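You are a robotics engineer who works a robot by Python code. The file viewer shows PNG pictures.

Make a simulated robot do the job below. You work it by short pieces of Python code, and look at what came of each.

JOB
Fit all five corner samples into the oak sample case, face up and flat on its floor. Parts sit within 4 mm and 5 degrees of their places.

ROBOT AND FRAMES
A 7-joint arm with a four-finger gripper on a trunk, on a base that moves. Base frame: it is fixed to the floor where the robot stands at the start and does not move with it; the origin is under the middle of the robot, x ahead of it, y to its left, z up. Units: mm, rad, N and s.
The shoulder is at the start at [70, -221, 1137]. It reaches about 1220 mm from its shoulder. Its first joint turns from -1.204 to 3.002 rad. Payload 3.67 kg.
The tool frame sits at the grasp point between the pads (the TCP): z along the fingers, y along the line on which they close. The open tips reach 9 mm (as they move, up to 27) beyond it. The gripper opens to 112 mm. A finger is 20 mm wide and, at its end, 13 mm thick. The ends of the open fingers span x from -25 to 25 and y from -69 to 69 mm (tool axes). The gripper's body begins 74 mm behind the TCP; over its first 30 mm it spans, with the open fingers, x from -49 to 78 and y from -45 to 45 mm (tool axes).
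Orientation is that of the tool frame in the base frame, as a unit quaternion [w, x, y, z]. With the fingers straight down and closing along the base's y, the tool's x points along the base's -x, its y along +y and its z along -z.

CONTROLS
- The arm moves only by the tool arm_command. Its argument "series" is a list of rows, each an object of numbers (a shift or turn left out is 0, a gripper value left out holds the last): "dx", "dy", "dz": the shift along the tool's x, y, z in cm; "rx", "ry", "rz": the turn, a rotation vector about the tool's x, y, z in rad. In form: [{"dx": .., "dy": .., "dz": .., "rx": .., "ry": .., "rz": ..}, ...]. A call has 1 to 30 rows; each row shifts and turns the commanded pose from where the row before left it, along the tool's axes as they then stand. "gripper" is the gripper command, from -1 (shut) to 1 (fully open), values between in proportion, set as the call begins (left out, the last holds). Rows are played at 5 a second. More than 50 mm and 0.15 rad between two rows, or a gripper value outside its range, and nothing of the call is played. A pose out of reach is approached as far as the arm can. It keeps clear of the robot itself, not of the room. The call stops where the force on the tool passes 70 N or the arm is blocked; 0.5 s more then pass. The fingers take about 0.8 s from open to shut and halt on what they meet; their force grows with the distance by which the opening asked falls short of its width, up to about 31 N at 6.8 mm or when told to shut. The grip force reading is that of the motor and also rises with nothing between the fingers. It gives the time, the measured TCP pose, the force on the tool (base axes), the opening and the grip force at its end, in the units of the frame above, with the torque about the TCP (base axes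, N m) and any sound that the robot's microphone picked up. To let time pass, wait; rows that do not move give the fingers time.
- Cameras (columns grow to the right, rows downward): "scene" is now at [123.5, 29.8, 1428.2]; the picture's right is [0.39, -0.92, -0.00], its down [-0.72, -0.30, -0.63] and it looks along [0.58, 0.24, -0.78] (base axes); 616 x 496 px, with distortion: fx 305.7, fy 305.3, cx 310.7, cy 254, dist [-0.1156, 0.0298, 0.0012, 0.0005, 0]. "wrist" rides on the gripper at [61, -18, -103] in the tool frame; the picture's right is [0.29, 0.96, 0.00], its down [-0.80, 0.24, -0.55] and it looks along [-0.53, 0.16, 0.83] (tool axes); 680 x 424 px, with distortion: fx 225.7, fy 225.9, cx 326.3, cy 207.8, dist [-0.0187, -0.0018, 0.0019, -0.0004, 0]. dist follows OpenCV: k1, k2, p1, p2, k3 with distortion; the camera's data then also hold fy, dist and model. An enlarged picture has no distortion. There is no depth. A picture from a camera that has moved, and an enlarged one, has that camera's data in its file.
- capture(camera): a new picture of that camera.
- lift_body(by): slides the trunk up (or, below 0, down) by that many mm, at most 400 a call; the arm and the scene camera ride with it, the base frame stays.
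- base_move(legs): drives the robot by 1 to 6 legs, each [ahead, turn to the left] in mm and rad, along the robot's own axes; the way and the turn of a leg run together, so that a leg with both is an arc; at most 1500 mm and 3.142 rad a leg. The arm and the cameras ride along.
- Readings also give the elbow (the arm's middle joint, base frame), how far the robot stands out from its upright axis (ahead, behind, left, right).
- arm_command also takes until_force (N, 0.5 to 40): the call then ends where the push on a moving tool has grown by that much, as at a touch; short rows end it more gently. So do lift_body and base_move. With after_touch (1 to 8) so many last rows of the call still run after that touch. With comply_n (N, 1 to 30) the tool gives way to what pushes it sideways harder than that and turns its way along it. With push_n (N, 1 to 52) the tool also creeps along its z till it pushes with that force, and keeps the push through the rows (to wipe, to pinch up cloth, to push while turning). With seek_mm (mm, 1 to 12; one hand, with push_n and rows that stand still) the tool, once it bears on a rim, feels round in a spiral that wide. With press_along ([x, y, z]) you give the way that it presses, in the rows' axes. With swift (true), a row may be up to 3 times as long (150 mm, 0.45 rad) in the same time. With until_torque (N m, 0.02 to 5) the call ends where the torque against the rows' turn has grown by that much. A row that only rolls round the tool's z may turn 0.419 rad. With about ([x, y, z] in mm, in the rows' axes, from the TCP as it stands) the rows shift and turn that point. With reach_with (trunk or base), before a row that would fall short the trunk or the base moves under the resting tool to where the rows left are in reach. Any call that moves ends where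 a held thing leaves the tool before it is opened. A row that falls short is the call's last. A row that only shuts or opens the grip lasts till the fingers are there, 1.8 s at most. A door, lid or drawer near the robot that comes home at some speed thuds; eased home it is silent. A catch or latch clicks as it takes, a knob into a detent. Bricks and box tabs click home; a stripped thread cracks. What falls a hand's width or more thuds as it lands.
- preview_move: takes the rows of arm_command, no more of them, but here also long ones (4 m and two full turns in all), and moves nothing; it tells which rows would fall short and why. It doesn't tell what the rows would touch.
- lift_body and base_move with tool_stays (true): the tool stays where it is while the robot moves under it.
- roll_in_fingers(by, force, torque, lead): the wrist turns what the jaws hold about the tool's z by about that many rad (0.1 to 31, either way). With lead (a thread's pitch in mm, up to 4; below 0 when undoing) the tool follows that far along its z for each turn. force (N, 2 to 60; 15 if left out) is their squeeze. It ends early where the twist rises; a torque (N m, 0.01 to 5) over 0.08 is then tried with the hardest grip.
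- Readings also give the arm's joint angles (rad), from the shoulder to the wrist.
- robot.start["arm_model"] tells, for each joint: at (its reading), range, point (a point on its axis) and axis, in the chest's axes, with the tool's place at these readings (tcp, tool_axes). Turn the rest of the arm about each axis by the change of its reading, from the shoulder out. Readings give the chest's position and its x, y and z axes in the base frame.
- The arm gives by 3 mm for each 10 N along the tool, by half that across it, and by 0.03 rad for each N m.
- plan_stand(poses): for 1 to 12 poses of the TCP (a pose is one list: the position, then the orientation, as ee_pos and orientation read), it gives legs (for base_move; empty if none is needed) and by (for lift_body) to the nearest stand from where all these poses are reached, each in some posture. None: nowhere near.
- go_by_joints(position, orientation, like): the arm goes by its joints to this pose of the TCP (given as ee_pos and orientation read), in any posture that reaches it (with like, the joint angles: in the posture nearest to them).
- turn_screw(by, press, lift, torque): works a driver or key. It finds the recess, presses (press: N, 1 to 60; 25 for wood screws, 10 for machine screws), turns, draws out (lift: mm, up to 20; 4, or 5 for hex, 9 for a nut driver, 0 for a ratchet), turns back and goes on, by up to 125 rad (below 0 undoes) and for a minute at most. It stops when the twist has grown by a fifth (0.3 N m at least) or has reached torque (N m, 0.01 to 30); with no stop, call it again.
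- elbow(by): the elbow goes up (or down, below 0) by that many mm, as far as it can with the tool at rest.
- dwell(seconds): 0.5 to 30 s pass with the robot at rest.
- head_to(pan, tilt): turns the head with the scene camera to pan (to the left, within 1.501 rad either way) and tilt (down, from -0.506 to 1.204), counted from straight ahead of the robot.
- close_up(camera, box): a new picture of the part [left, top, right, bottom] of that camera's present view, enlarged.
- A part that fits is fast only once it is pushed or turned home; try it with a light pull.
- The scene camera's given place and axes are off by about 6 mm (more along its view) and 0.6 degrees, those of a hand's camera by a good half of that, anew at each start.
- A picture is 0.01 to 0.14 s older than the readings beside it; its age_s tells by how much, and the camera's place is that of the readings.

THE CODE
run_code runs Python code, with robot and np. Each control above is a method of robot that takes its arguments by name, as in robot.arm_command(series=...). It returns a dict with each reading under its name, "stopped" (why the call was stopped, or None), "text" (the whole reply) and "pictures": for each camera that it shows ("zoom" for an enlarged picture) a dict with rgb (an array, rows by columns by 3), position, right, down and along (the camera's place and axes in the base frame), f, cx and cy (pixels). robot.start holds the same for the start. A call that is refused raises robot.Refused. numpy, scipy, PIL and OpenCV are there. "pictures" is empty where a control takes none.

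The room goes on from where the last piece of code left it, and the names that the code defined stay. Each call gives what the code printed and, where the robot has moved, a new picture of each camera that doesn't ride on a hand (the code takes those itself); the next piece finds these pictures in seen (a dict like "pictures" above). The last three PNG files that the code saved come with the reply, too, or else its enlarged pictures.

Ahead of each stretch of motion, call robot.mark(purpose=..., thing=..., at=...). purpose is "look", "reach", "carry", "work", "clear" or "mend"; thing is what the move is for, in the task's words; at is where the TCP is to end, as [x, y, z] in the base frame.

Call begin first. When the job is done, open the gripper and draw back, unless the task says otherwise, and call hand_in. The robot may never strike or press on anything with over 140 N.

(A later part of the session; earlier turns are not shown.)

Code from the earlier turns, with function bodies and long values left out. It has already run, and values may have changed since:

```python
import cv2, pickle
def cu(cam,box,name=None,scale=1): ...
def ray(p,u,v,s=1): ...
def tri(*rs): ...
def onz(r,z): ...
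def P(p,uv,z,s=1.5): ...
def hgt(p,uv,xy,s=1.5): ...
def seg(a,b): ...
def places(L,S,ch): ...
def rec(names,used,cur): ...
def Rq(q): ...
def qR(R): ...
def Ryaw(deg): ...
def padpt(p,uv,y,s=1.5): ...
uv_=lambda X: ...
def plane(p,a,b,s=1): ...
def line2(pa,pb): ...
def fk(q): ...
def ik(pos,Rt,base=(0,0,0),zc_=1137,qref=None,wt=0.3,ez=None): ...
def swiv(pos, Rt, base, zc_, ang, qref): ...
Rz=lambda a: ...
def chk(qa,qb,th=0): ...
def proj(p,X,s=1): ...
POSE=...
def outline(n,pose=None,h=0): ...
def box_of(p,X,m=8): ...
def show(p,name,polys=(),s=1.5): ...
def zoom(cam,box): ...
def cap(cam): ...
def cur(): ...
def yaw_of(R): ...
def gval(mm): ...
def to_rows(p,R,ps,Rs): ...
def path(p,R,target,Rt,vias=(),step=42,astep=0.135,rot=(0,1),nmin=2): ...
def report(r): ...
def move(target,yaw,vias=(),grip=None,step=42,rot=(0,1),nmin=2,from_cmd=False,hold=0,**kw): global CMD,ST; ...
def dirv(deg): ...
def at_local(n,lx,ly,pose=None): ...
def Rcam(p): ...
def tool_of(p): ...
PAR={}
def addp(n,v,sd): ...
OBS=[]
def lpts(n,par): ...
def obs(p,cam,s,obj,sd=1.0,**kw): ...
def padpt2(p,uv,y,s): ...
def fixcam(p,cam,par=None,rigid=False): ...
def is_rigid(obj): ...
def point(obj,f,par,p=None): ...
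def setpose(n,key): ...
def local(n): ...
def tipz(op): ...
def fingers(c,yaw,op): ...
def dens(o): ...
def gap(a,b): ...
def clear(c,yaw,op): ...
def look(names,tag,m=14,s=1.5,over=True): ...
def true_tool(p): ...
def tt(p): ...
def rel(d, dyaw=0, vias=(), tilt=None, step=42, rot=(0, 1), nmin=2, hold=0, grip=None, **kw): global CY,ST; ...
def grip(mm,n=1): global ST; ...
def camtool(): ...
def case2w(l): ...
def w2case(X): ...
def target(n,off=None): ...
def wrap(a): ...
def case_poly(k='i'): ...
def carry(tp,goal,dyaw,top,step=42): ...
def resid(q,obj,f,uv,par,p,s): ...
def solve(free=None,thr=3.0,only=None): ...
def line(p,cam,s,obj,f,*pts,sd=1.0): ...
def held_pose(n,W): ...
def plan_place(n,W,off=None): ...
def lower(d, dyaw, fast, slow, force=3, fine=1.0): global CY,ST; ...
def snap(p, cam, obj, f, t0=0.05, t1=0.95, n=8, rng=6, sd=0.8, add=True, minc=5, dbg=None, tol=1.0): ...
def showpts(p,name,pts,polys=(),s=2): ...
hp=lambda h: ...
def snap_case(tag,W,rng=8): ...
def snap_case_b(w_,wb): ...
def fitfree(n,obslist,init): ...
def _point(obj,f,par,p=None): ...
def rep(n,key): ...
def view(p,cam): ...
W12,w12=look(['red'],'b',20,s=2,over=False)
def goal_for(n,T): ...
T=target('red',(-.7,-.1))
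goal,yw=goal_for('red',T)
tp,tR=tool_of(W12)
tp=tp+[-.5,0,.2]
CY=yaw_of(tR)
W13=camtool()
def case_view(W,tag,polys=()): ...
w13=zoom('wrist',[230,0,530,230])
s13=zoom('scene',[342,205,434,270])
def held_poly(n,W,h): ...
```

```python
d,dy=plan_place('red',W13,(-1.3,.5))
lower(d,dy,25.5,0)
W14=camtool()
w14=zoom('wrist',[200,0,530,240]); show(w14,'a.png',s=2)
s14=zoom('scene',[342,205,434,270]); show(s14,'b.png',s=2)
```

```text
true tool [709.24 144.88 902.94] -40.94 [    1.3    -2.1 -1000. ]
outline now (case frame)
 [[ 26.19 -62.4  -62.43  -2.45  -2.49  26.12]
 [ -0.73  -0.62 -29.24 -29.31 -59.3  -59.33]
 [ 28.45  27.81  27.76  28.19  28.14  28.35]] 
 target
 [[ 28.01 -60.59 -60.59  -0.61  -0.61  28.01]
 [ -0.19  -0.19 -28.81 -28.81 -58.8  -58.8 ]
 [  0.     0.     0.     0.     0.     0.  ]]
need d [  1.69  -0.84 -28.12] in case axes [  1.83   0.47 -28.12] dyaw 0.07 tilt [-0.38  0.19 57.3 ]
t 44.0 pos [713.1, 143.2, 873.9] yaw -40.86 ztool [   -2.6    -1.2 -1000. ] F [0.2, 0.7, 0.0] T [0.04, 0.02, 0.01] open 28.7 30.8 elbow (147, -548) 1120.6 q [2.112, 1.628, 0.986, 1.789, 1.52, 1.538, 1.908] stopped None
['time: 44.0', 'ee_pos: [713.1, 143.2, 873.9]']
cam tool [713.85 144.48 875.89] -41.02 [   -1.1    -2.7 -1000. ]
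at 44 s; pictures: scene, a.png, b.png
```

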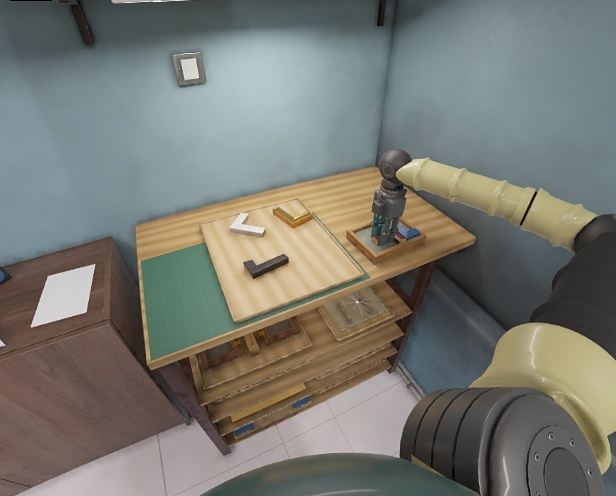

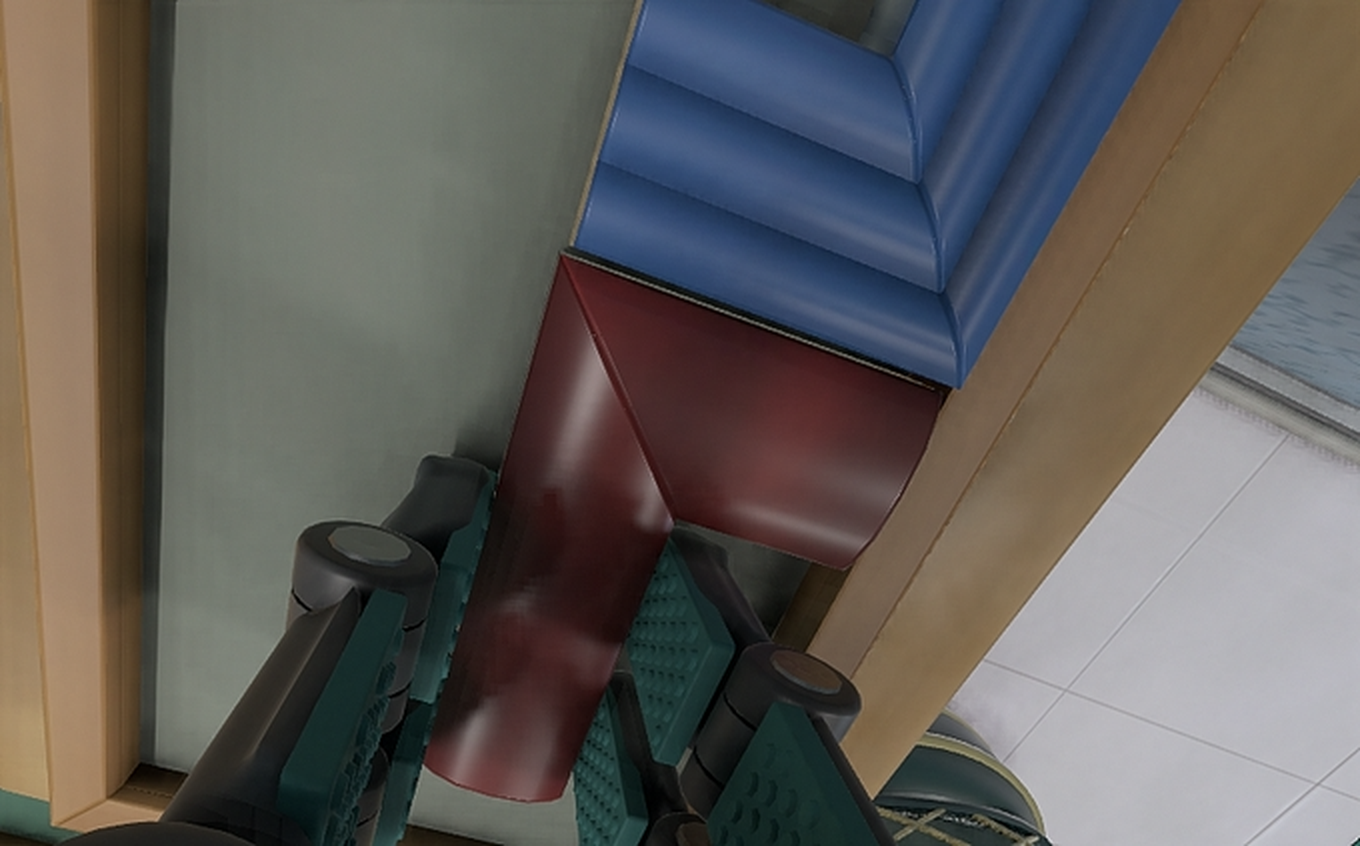

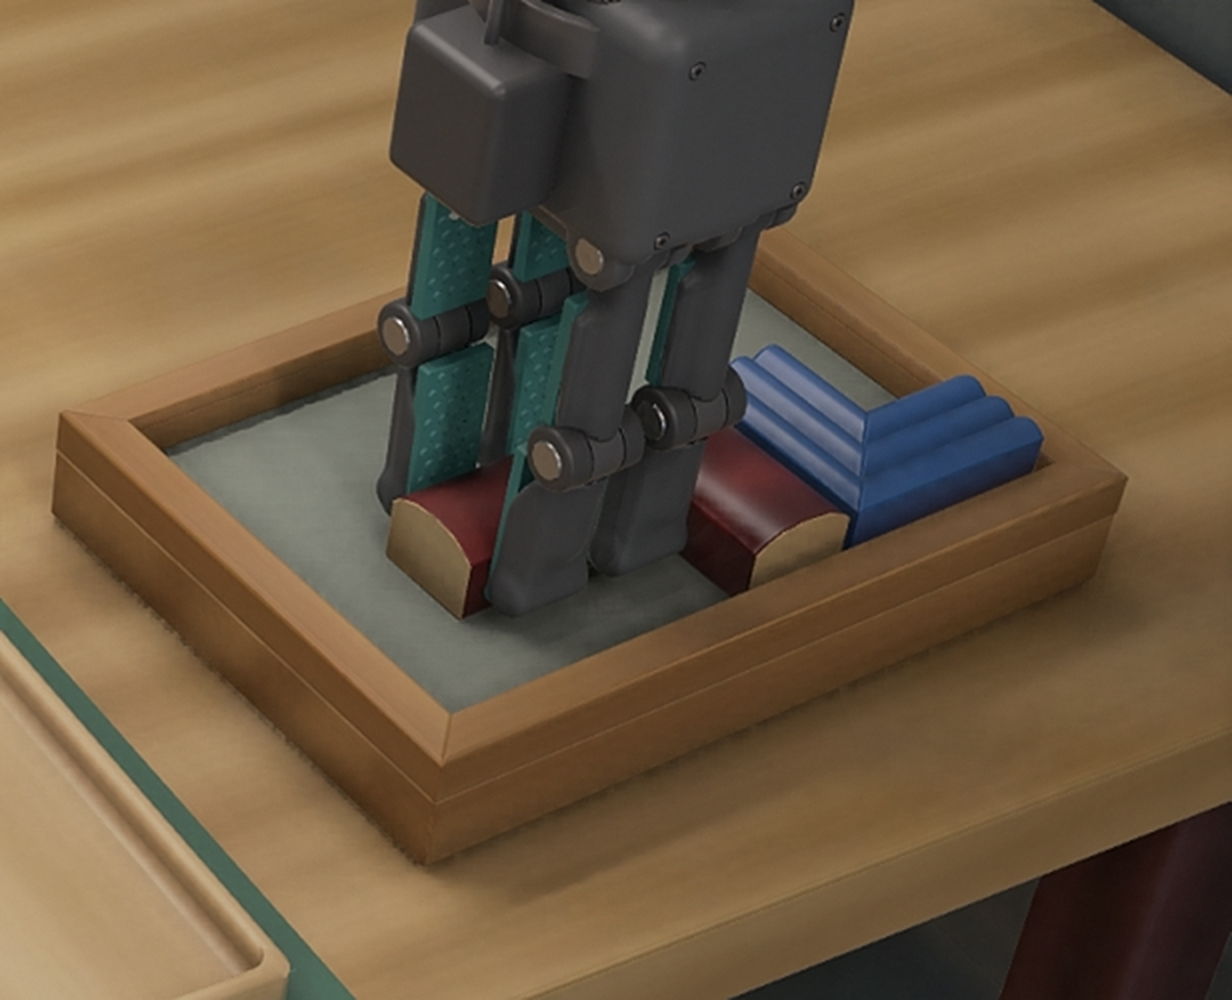

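```python
obs(w14,'wrist',2,'blueC',1.2,_5t=(575,246),_0t=(962,389),_3t=(892,59))
obs(w14,'wrist',2,'redH',1.2,_0t=(562,252),_5t=(945,391),_4t=(846,569),_3t=(676,519),_2t=(562,798),_1t=(424,766))
obs(w14,'wrist',2,'case',1.5,_3f=(140,762),_3o=(50,826),_3i=(109,796))
line(w14,'wrist',2,'case','0o_1o',(1262,0),(1060,338),(855,677),sd=1.5); line(w14,'wrist',2,'case','2o_3o',(2,140),(28,520),sd=1.5)
line(w14,'wrist',2,'case','2f_3f',(149,0),(144,400),sd=1.5); line(w14,'wrist',2,'case','0f_1f',(809,565),(770,639),sd=1.5)
solve(only=['wrist','blueC','redH','case','cdim','wc'])
rep('blue','blueC')
d,dy=plan_place('red',W14,(0,-.3))
show(fixcam(w14,'wrist'),'a.png',[(case_poly('f'),'red'),(case_poly('o'),'red'),(outline('blue',h=18.2),'lime'),(held_poly('red',W14,15.8),'yellow')],2)
```

```text
rms 0.73
  off scene black0 0t [200. 531.] [-4.27  3.66]
  off scene red0 3b [543. 450.] [ 4.5  -0.29]
  off wrist case 0i [361. 450.] [13.16 -2.63]
wrist [ 0.32  1.82 -0.46 -0.07 -0.12 -0.39] +- [0.16 0.26 0.46 0.06 0.06 0.06]
wc [28.62 29.99] +- [0.06 0.03]
case [743.34 135.47 841.91 -40.8 ] +- [0.29 0.3  0.54 0.07]
cdim [180.3  120.68  13.92  10.81  20.85   2.16   8.64] +- [0.31 0.27 0.12 0.17 0.26 0.13 0.13]
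blueC [726.61  70.71 -41.04] +- [0.31 0.33 0.14]
redH [ 57.84  14.35 -32.51 180.09  -0.22   0.34] +- [0.24 0.2  0.66 0.12 0.47 0.33]
blue case frame
 [[ 29.65  88.26  88.38  58.39  58.51  29.89]
 [-59.96 -60.21 -31.59 -31.46  -1.47  -1.35]] 
 off nominal [-0.92 -0.77  0.  ] ang -0.24
true tool [712.   144.09 875.64] -41.01 [   -2.     -2.9 -1000. ]
outline now (case frame)
 [[ 28.55 -60.05 -60.11  -0.13  -0.19  28.43]
 [  0.08   0.26 -28.36 -28.48 -58.48 -58.53]
 [  1.2    0.64   0.63   1.01   1.     1.18]] 
 target
 [[ 29.31 -59.29 -59.29   0.69   0.69  29.31]
 [ -0.99  -0.99 -29.61 -29.61 -59.6  -59.6 ]
 [  0.     0.     0.     0.     0.     0.  ]]
need d [-0.18 -1.41 -0.94] in case axes [ 0.79 -1.19 -0.94] dyaw 0.12 tilt [-0.29  0.23 57.3 ]
at 44 s; pictures: a.png
```

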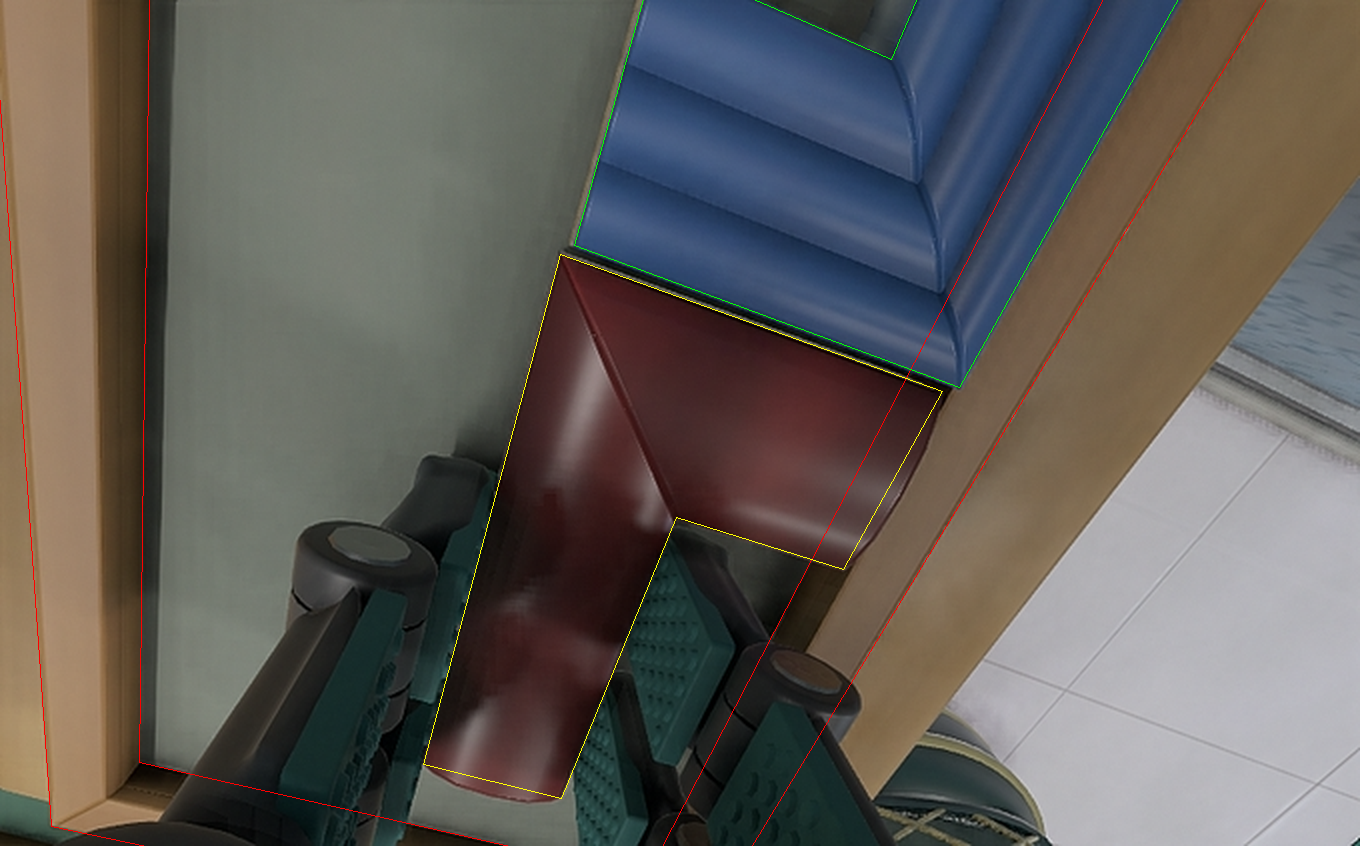

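```python
def cvec(x,y,z=0): return Rz(np.radians(PAR['case'][3]))@np.array([x,y,z],float)
rel(cvec(1.0,-1.2,-0.3),0.1)
W15=camtool(); w15=zoom('wrist',[200,0,530,240])
def track(pa,pb,feats,cam='wrist',s=2,win=14,rng=22,sd=1.2):
    # carry hand-read corners from enlargement pa to pb by template matching
    A=pa['rgb'].astype(np.float32);B=pb['rgb'].astype(np.float32); pad=win+rng+2
    A=cv2.copyMakeBorder(A,pad,pad,pad,pad,cv2.BORDER_REPLICATE);B=cv2.copyMakeBorder(B,pad,pad,pad,pad,cv2.BORDER_REPLICATE)
    for o in [o for o in OBS if o[0] is pa and '_' not in o[4] and o[3] in feats]:
        u=(o[5]+.5)/o[2]-.5; qa=fixcam(pa,cam,rigid=is_rigid(o[3])); qb=fixcam(pb,cam,rigid=is_rigid(o[3]))
        g=u+proj(qb,point(o[3],o[4],PAR,pb))[0]-proj(qa,point(o[3],o[4],PAR,pa))[0]
        if not(0<=g[0]<pb['rgb'].shape[1] and 0<=g[1]<pb['rgb'].shape[0]): continue
        t=cv2.getRectSubPix(A,(2*win+1,2*win+1),tuple(map(float,u+pad))); im=cv2.getRectSubPix(B,(2*(win+rng)+1,)*2,tuple(map(float,g+pad)))
        m=cv2.matchTemplate(im,t,cv2.TM_CCOEFF_NORMED); _,mx,_,l=cv2.minMaxLoc(m); l=np.array(l); e=np.zeros(2)
        if 0<l[0]<2*rng and 0<l[1]<2*rng:
            f=lambda a,b,c:(a-c)/(2*(a-2*b+c))
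            e=np.array([f(*m[l[1],l[0]-1:l[0]+2]),f(*m[l[1]-1:l[1]+2,l[0]])])
        v=g+l+e-rng; print(o[3],o[4],round(mx,2),(v-g).round(1))
        if mx>0.85: view(pb,cam); OBS.append((pb,cam,s,feats[o[3]],o[4],(v+.5)*s-.5,o[6]))
track(w14,w15,{'blueC':'blueC','case':'case'},win=8)
solve(free=[view(W15,'wrist')]); d,dy=plan_place('red',W15,(0,-.3))
show(fixcam(w15,'wrist'),'a.png',[(case_poly('f'),'red'),(case_poly('o'),'red'),(outline('blue',h=18.2),'lime'),(held_poly('red',W15,15.8),'yellow')],2)
```

```text
2 rows; d [-0.  -1.6 -0.3] 0.1
t 44.7 pos [713.5, 142.0, 874.5] yaw -40.96 ztool [   -2.6    -1.2 -1000. ] F [-1.3, 0.7, 1.7] T [0.09, 0.04, 0.0] open 28.7 30.7 elbow (149, -549) 1120.8 q [2.112, 1.634, 0.984, 1.785, 1.522, 1.536, 1.901] stopped None
cam tool [714.09 142.61 875.88] -40.95 [   -0.4    -1.7 -1000. ]
blueC 5t 0.77 [ 0.1 -6.1]
blueC 0t 0.91 [-0.3 -6.8]
blueC 3t 0.97 [ -2.6 -11. ]
case 3f 0.99 [-3.8 -2.6]
case 3o 0.99 [-4.3 -2.4]
case 3i 0.99 [-4.1 -2.7]
rms 0.77
true tool [712.05 142.54 875.53] -40.95 [   -1.     -1.6 -1000. ]
outline now (case frame)
 [[ 29.58 -59.02 -59.05   0.93   0.9   29.52]
 [ -0.96  -0.86 -29.48 -29.55 -59.54 -59.57]
 [  1.1    0.55   0.49   0.87   0.81   0.99]] 
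 target
 [[ 29.31 -59.29 -59.29   0.69   0.69  29.31]
 [ -0.99  -0.99 -29.61 -29.61 -59.6  -59.6 ]
 [  0.     0.     0.     0.     0.     0.  ]]
need d [-0.26  0.1  -0.8 ] in case axes [-0.26 -0.09 -0.8 ] dyaw 0.06 tilt [-0.34  0.15 57.3 ]
at 45 s; pictures: scene, a.png
```

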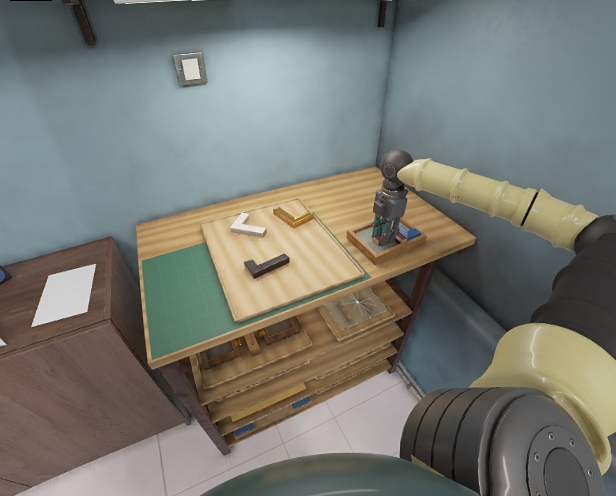

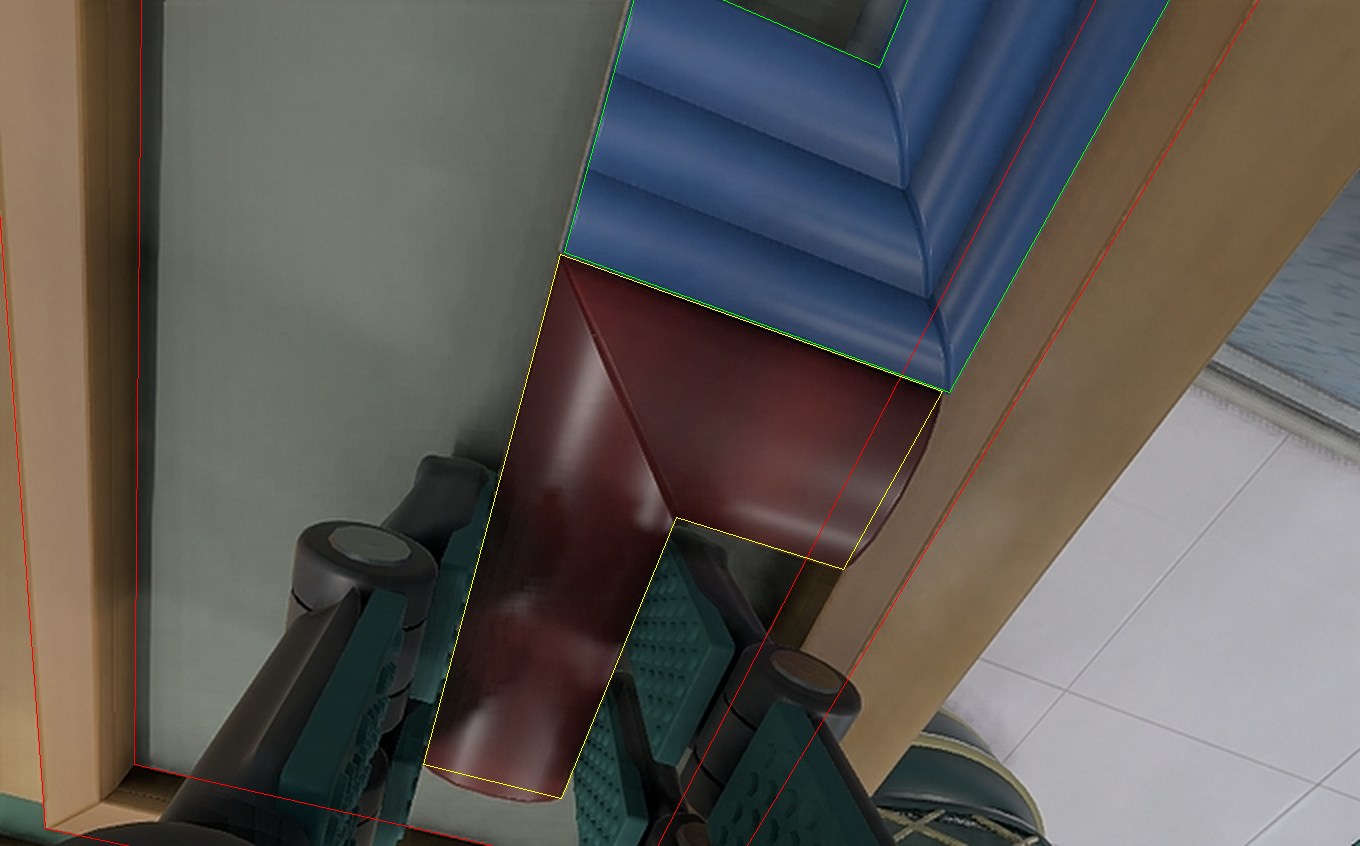

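```python
robot.mark(purpose='clear',thing='red corner sample',at=[712,142.5,920])
grip(42,1)
W16=camtool(); w16=zoom('wrist',[200,0,530,240]); show(w16,'a.png',s=2)
track(w15,w16,{'blueC':'blueC','case':'case'},win=8); solve(free=[view(W16,'wrist')])
tp,tR=tt(W16); CY=yaw_of(tR)
g=at_local('gold',89,-14.3); yw=POSE['gold'][3]; print(g,yw,clear(g,yw,52))
robot.mark(purpose='reach',thing='gold corner sample',at=[g[0],g[1],864.6])
g[2]=892; d=g-tp; top=940
rel(d,wrap(yw-CY),vias=[[0,0,top-tp[2]]]*2+[[d[0],d[1],top-tp[2]]]*2,rot=(0.1,0.88),grip=gval(50))
W17,w17=look(['gold'],'b',14,s=2)
s17=zoom('scene',[342,205,434,270]); show(s17,'c.png',s=2)
```

```text
t 45.3 pos [713.1, 140.0, 874.4] yaw -40.50 ztool [   -2.6    -1.2 -1000. ] F [-1.2, 0.6, -0.3] T [-0.03, 0.0, 0.02] open 42.1 0.1 elbow (149, -549) 1120.8 q [2.11, 1.634, 0.983, 1.778, 1.525, 1.531, 1.885] stopped None
mean force [-0.32, 0.13, 0.62]
cam tool [713.37 142.07 874.75] -40.42 [   -2.1     1.2 -1000. ]
blueC 0t 0.93 [ 0.3 -3.1]
blueC 3t 0.98 [ 1.3 -4.5]
case 3f 0.94 [-1.8 -0.2]
case 3o 0.99 [-1.3 -0.1]
case 3i 0.99 [-1.4 -0.3]
rms 0.5
true tool [712.56 142.19 874.2 ] -40.45 [   -2.3     1.1 -1000. ]
[750.92 508.97 826.77] 60.78253682748619 {'white': 60.4, 'gold': 11.7, 'black': 180.8, 'red': 217.1, 'blue': 353.3}
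19 rows; d [ 38.4 366.8  17.8] 101.23
t 50.2 pos [751.3, 507.6, 889.9] yaw 60.41 ztool [    1.7     1.  -1000. ] F [-0.6, -0.4, 0.2] T [0.01, -0.02, -0.04] open 50.0 0.1 elbow (448, -332) 1196.7 q [1.792, 0.887, 1.105, 1.129, 1.824, 1.37, 0.152] stopped None
cam tool [750.01 509.03 890.45] 60.48 [   -0.      0.8 -1000. ]
at 50 s; pictures: scene, a.png, b.png, c.png
```

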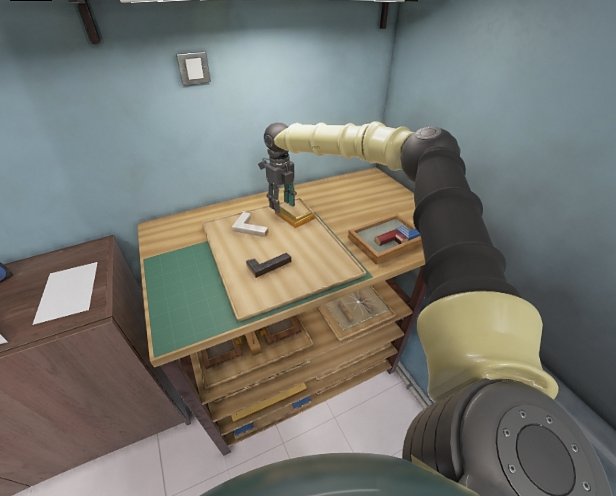

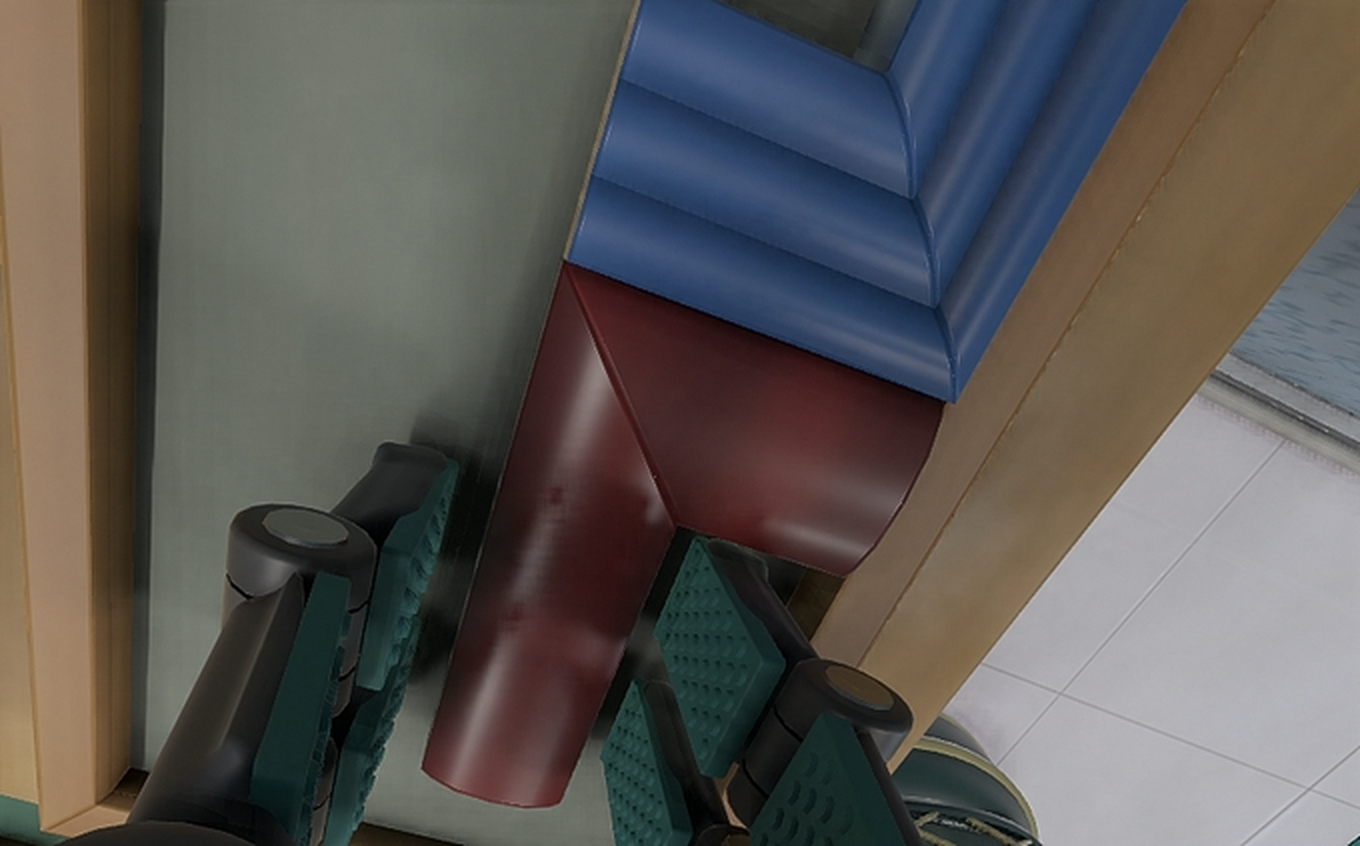

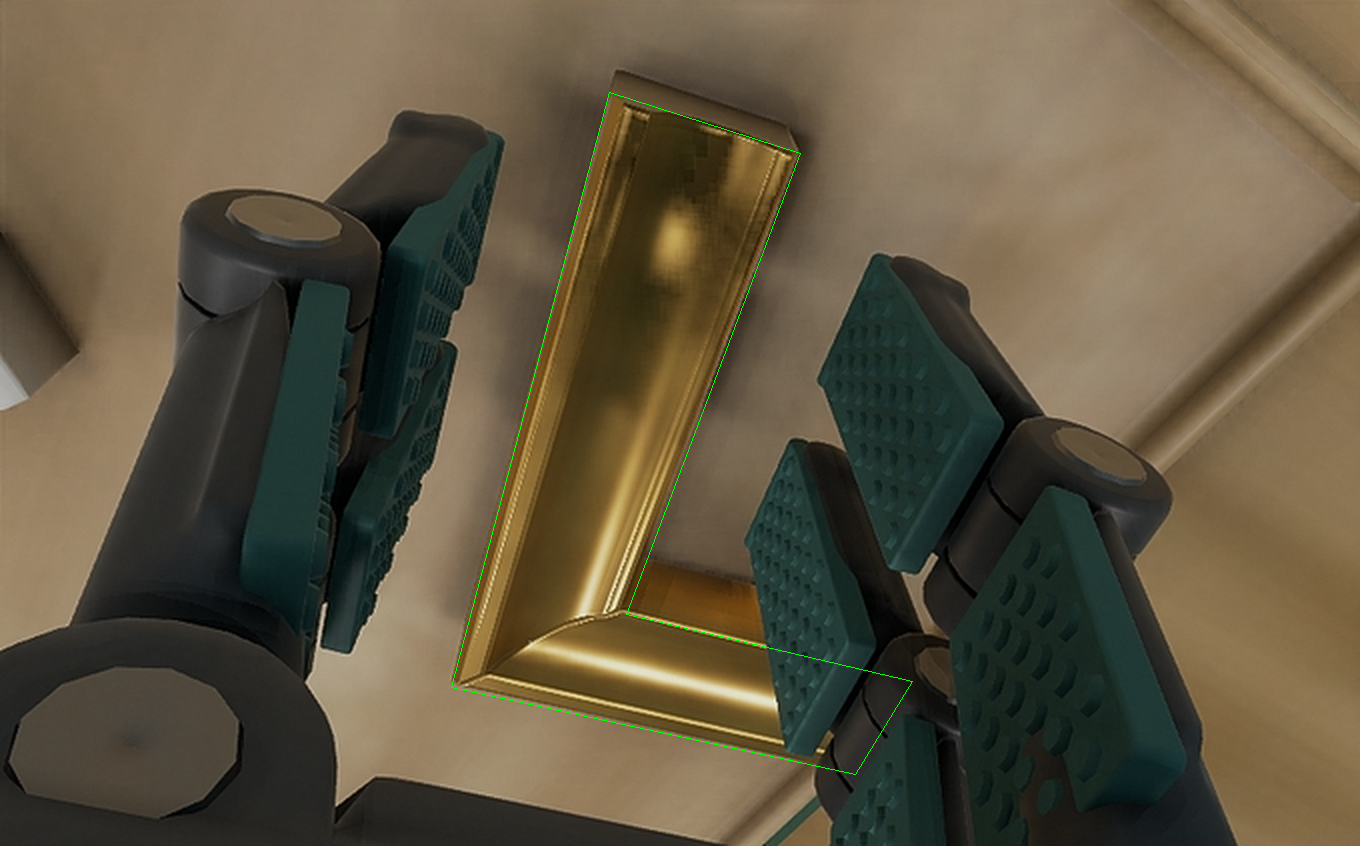

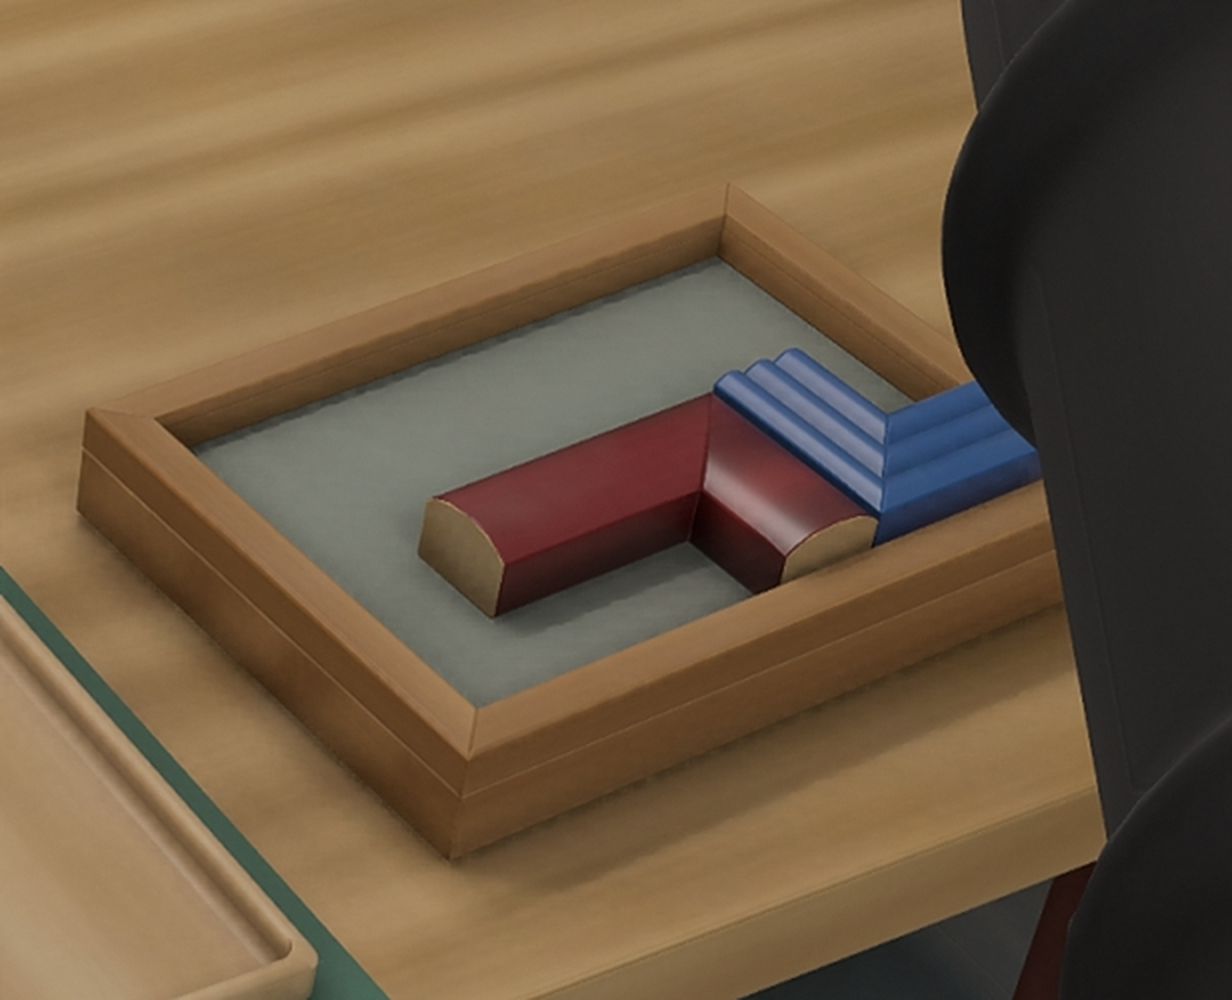

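```python
T=target('red'); addp('redC',[T[0],T[1],T[3]],10)
obs(w16,'wrist',2,'redC',1.2,_0t=(564,260),_5t=(946,402),_4t=(846,577),_3t=(677,525),_2t=(559,804),_1t=(421,768))
obs(s17,'scene',2,'redC',1.3,_1b=(418,554),_2b=(496,616),_3b=(691,540),_1t=(429,500),_2t=(505,564),_3t=(700,489),_4t=(786,557),_5t=(878,518))
obs(s17,'scene',2,'case',1.3,_0o=(468,759),_2o=(729,182),_3o=(86,410),_0i=(476,709),_2i=(724,214),_3i=(155,418),_2f=(718,256),_0b=(451,860),_3b=(77,510))
obs(w17,'wrist',2,'gold0',1.3,_1b=(617,69),_2b=(790,127),_1t=(609,91),_2t=(801,152),_3t=(629,611),_0t=(452,685))
solve(only=['wrist','tray','gold0','redC','blueC','case','cdim','wc','h_gold'])
rep('red','redC'); rep('blue','blueC')
setpose('gold','gold0'); tp,tR=tt(W17); g=at_local('gold',89,-14.3); g[2]=PAR['tray'][0]+10.7+27
CY=yaw_of(tR); dy=wrap(POSE['gold'][3]-CY)
rel(g-tp,dy,vias=[np.r_[(g-tp)[:2],-5]],step=12)
print('want',g); W18,w18=look(['gold'],'a',14,s=2)
```

```text
rms 0.74
  off scene black0 0t [200. 531.] [-4.15  3.61]
  off wrist case 0i [361. 450.] [14.56 -2.93]
wrist [ 0.37  1.85 -0.39 -0.06 -0.13 -0.4 ] +- [0.15 0.26 0.45 0.06 0.06 0.05]
tray [826.43] +- [0.52]
wc [28.62 29.98] +- [0.06 0.03]
case [743.54 135.45 842.04 -40.79] +- [0.26 0.26 0.51 0.06]
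cdim [180.25 120.57  14.02  10.66  21.01   2.22   8.63] +- [0.28 0.25 0.11 0.16 0.23 0.12 0.13]
h_gold [18.92 17.94] +- [0.3 0.7]
gold0 [695.86 438.34  60.73] +- [0.39 0.38 0.12]
blueC [726.9   70.65 -40.97] +- [0.29 0.29 0.13]
redC [765.38 115.22 139.17] +- [0.32 0.33 0.17]
red case frame
 [[ 29.75 -58.84 -58.86   1.11   1.08  29.7 ]
 [ -1.05  -0.98 -29.6  -29.65 -59.63 -59.66]] 
 off nominal [ 0.42 -0.33  0.  ] ang -0.05
blue case frame
 [[ 29.73  88.34  88.43  58.44  58.54  29.92]
 [-59.93 -60.12 -31.5  -31.4   -1.42  -1.33]] 
 off nominal [-0.86 -0.71  0.  ] ang -0.18
true tool [750.63 509.32 890.45] 60.5 [    0.     1. -1000.]
4 rows; d [  1.2  -0.3 -26.3] 0.23
t 51.5 pos [754.2, 507.2, 866.1] yaw 60.41 ztool [    0.     0. -1000.] F [0.1, 0.3, 0.0] T [0.01, -0.03, 0.02] open 50.0 0.1 elbow (446, -331) 1187.7 q [1.765, 0.881, 1.1, 1.119, 1.826, 1.34, 0.147] stopped None
want [751.85 508.98 864.13]
cam tool [753.41 510.14 867.42] 60.55 [    1.2     1.  -1000. ]
at 51 s; pictures: scene, a.png
```

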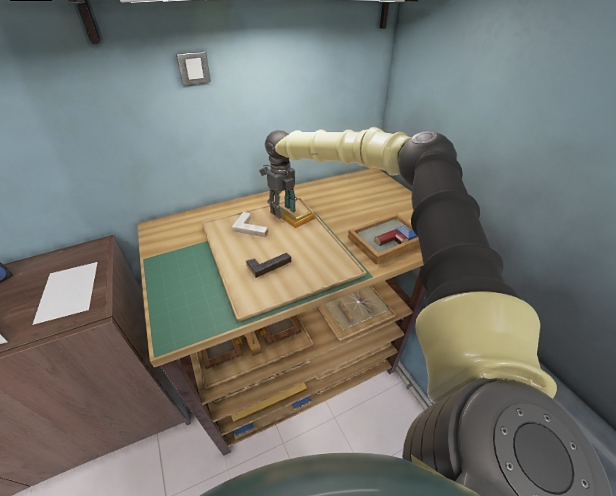

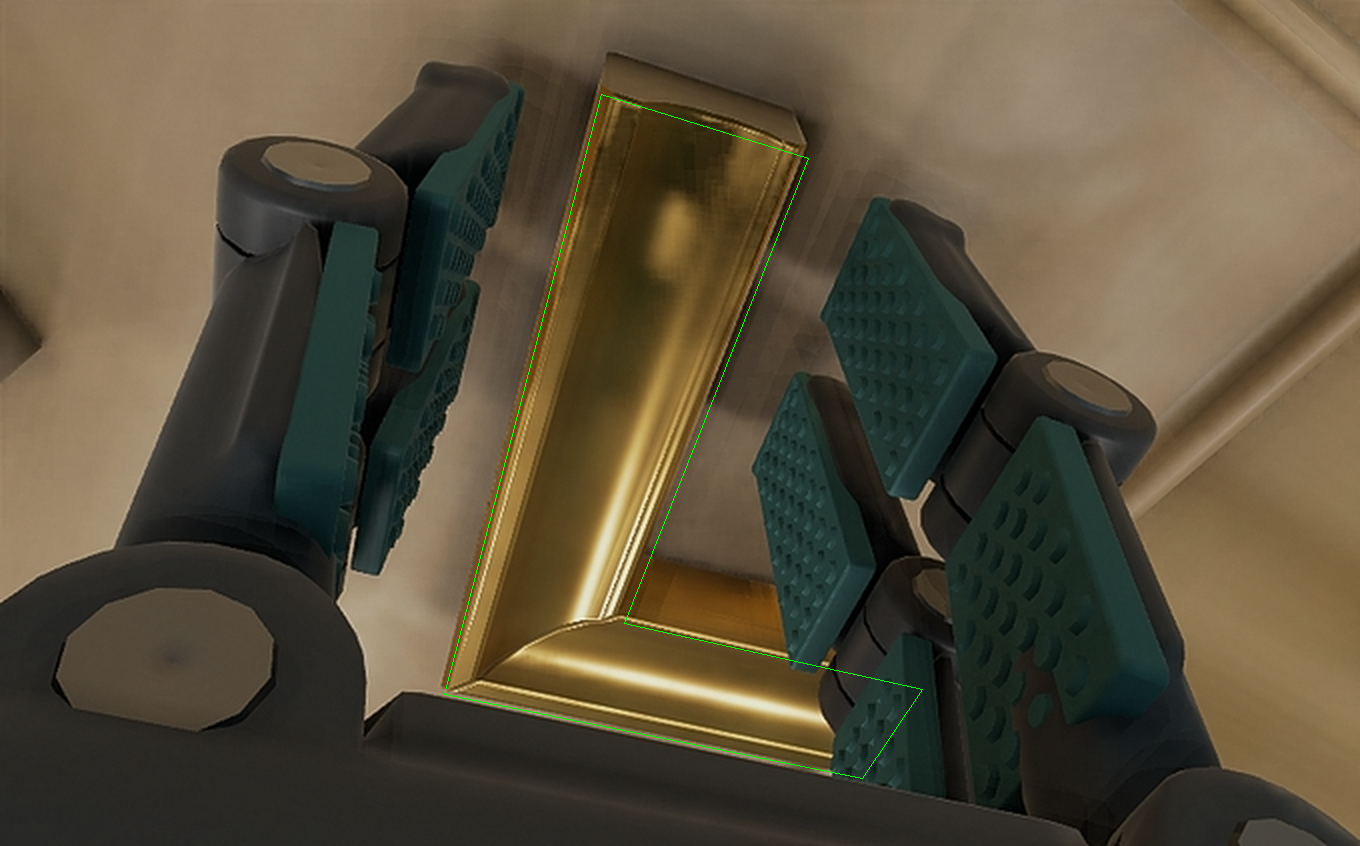

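```python
obs(w18,'wrist',2,'gold0',1.3,_1b=(610,52),_2b=(795,111),_1t=(598,87),_2t=(807,148),_3t=(622,617),_0t=(443,690))
solve(only=['tray','gold0','h_gold']); setpose('gold','gold0')
tp,tR=tt(W18); g=at_local('gold',89.5,-14.3); g[2]=PAR['tray'][0]+10.7+27; print(g-tp)
if g[2]-tp[2]<-1.2: rel(g-tp,0)
grip(20,1)
W19,w19=look(['gold'],'a',14,s=2,over=False)
```

```text
rms 0.74
  off scene black0 0t [200. 531.] [-4.13  3.57]
  off scene red0 3b [543. 450.] [4.51 0.02]
  off wrist case 0i [361. 450.] [14.53 -2.95]
tray [826.36] +- [0.52]
h_gold [18.96 18.09] +- [0.28 0.48]
gold0 [695.88 438.52  60.72] +- [0.35 0.35 0.1 ]
true tool [753.32 509.2  867.33] 60.56 [    0.9     0.6 -1000. ]
[-1.2   0.4  -3.26]
2 rows; d [-1.2  0.4 -3.3] 0
t 52.2 pos [754.2, 507.0, 861.9] yaw 60.41 ztool [    0.     0. -1000.] F [-1.1, -0.2, 1.1] T [-0.02, 0.0, 0.0] open 50.0 0.1 elbow (447, -331) 1190.0 q [1.759, 0.881, 1.1, 1.119, 1.826, 1.335, 0.145] stopped None
t 53.1 pos [752.6, 506.5, 863.4] yaw 61.08 ztool [   -2.7     0.7 -1000. ] F [0.0, 0.1, 1.3] T [-0.02, 0.04, -0.01] open 29.2 24.8 elbow (447, -331) 1190.0 q [1.759, 0.881, 1.1, 1.117, 1.827, 1.337, 0.138] stopped None
mean force [-0.11, 0.29, 0.33]
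cam tool [751.38 508.96 863.47] 61.02 [   -0.      0.5 -1000. ]
at 53 s; pictures: scene, a.png
```

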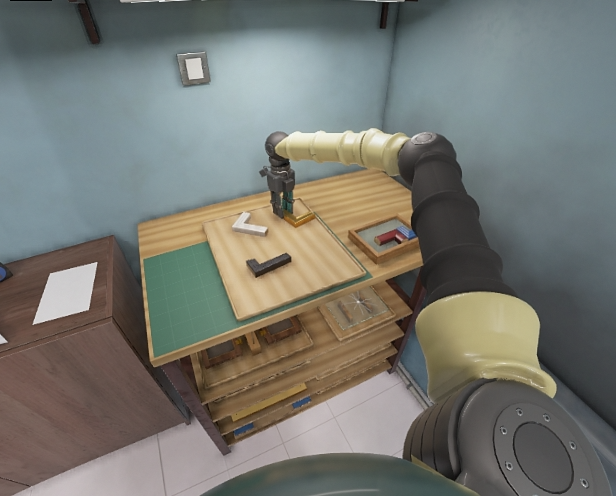

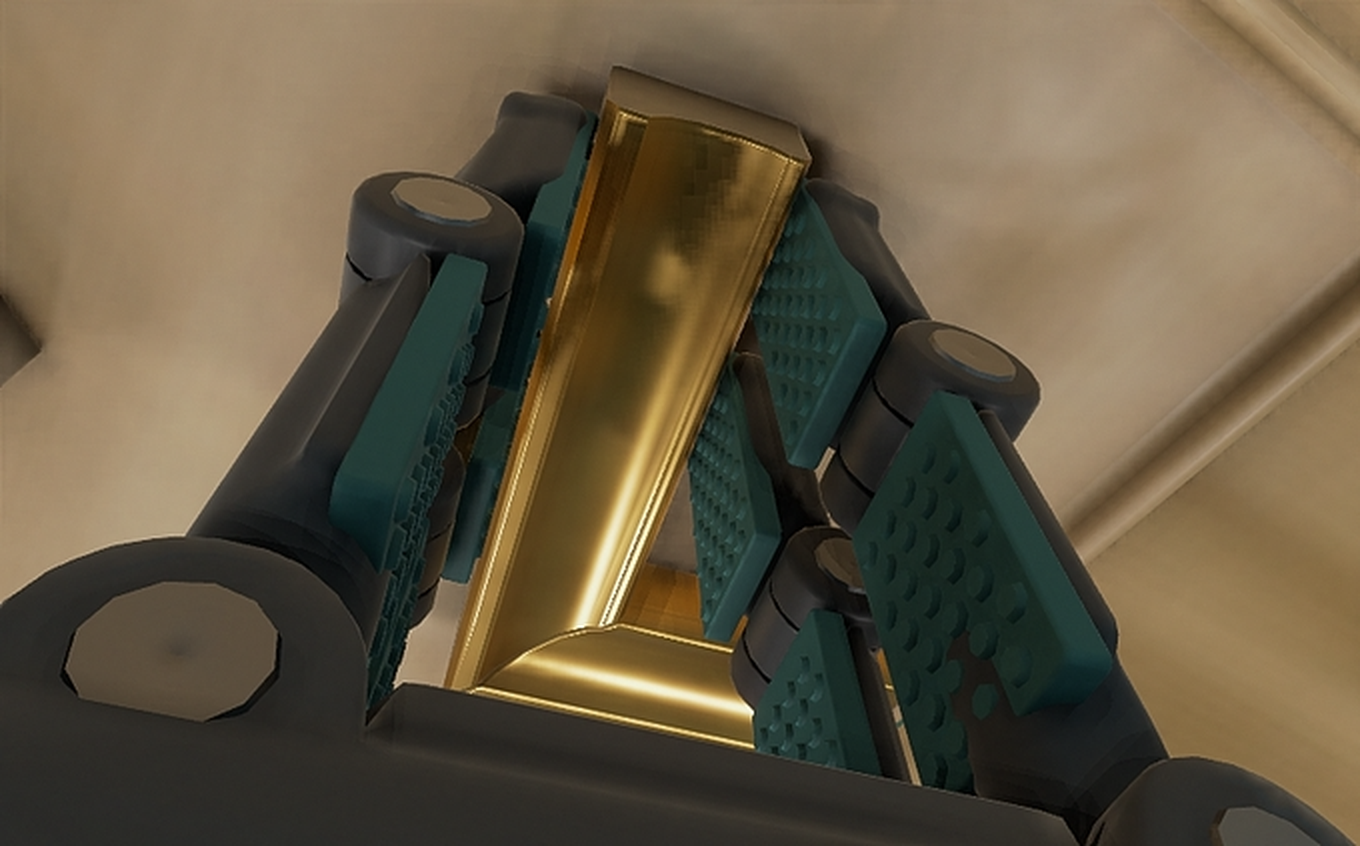

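```python
addp('goldH',[-89.5,14.3,-37.3,0,0,0],[3,1,1,1,.5,.5])
obs(w19,'wrist',2,'goldH',1.3,_1b=(615,65),_2b=(798,125),_1t=(603,101),_2t=(811,161),_3t=(620,625)); line(w19,'wrist',2,'goldH','0t_1t',(445,687),sd=1.3)
solve(free=['goldH'])
T=target('gold'); goal,yw=goal_for('gold',T); print(goal,yw)
robot.mark(purpose='carry',thing='gold corner sample',at=list(goal))
tp,tR=tool_of(W19); tp=tp+[.4,0,.3]; CY=yaw_of(tR)
carry(tp,goal+[0,0,25],wrap(yw-CY),935)
W20=camtool()
case_view(W20,'a',[(outline('blue',h=18.2),'lime'),(outline('red',h=15.8),'lime'),(outline('gold',T),'yellow')])
w20=zoom('wrist',[250,60,500,300]); show(w20,'b.png',s=2)
s20=zoom('scene',[335,200,434,270]); show(s20,'c.png',s=2)
```

```text
rms 0.94
goldH [-89.21  14.55 -37.14  -0.15  -0.43  -0.14] +- [0.28 0.33 0.62 0.17 0.43 0.37]
[705.46 207.1  879.15] 49.366705316836615
11 rows; d [ -46.3 -301.9   40.4] -11.65
t 56.5 pos [705.7, 207.6, 900.3] yaw 49.29 ztool [    4.3    -4.6 -1000. ] F [-0.4, 1.1, -0.1] T [0.04, 0.02, 0.04] open 29.0 25.2 elbow (202, -530) 1152.6 q [2.094, 1.504, 1.002, 1.759, 1.581, 1.522, 0.408] stopped None
cam tool [704.86 208.04 901.47] 49.27 [    4.1    -4.8 -1000. ]
at 57 s; pictures: scene, a.png, b.png, c.png
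```

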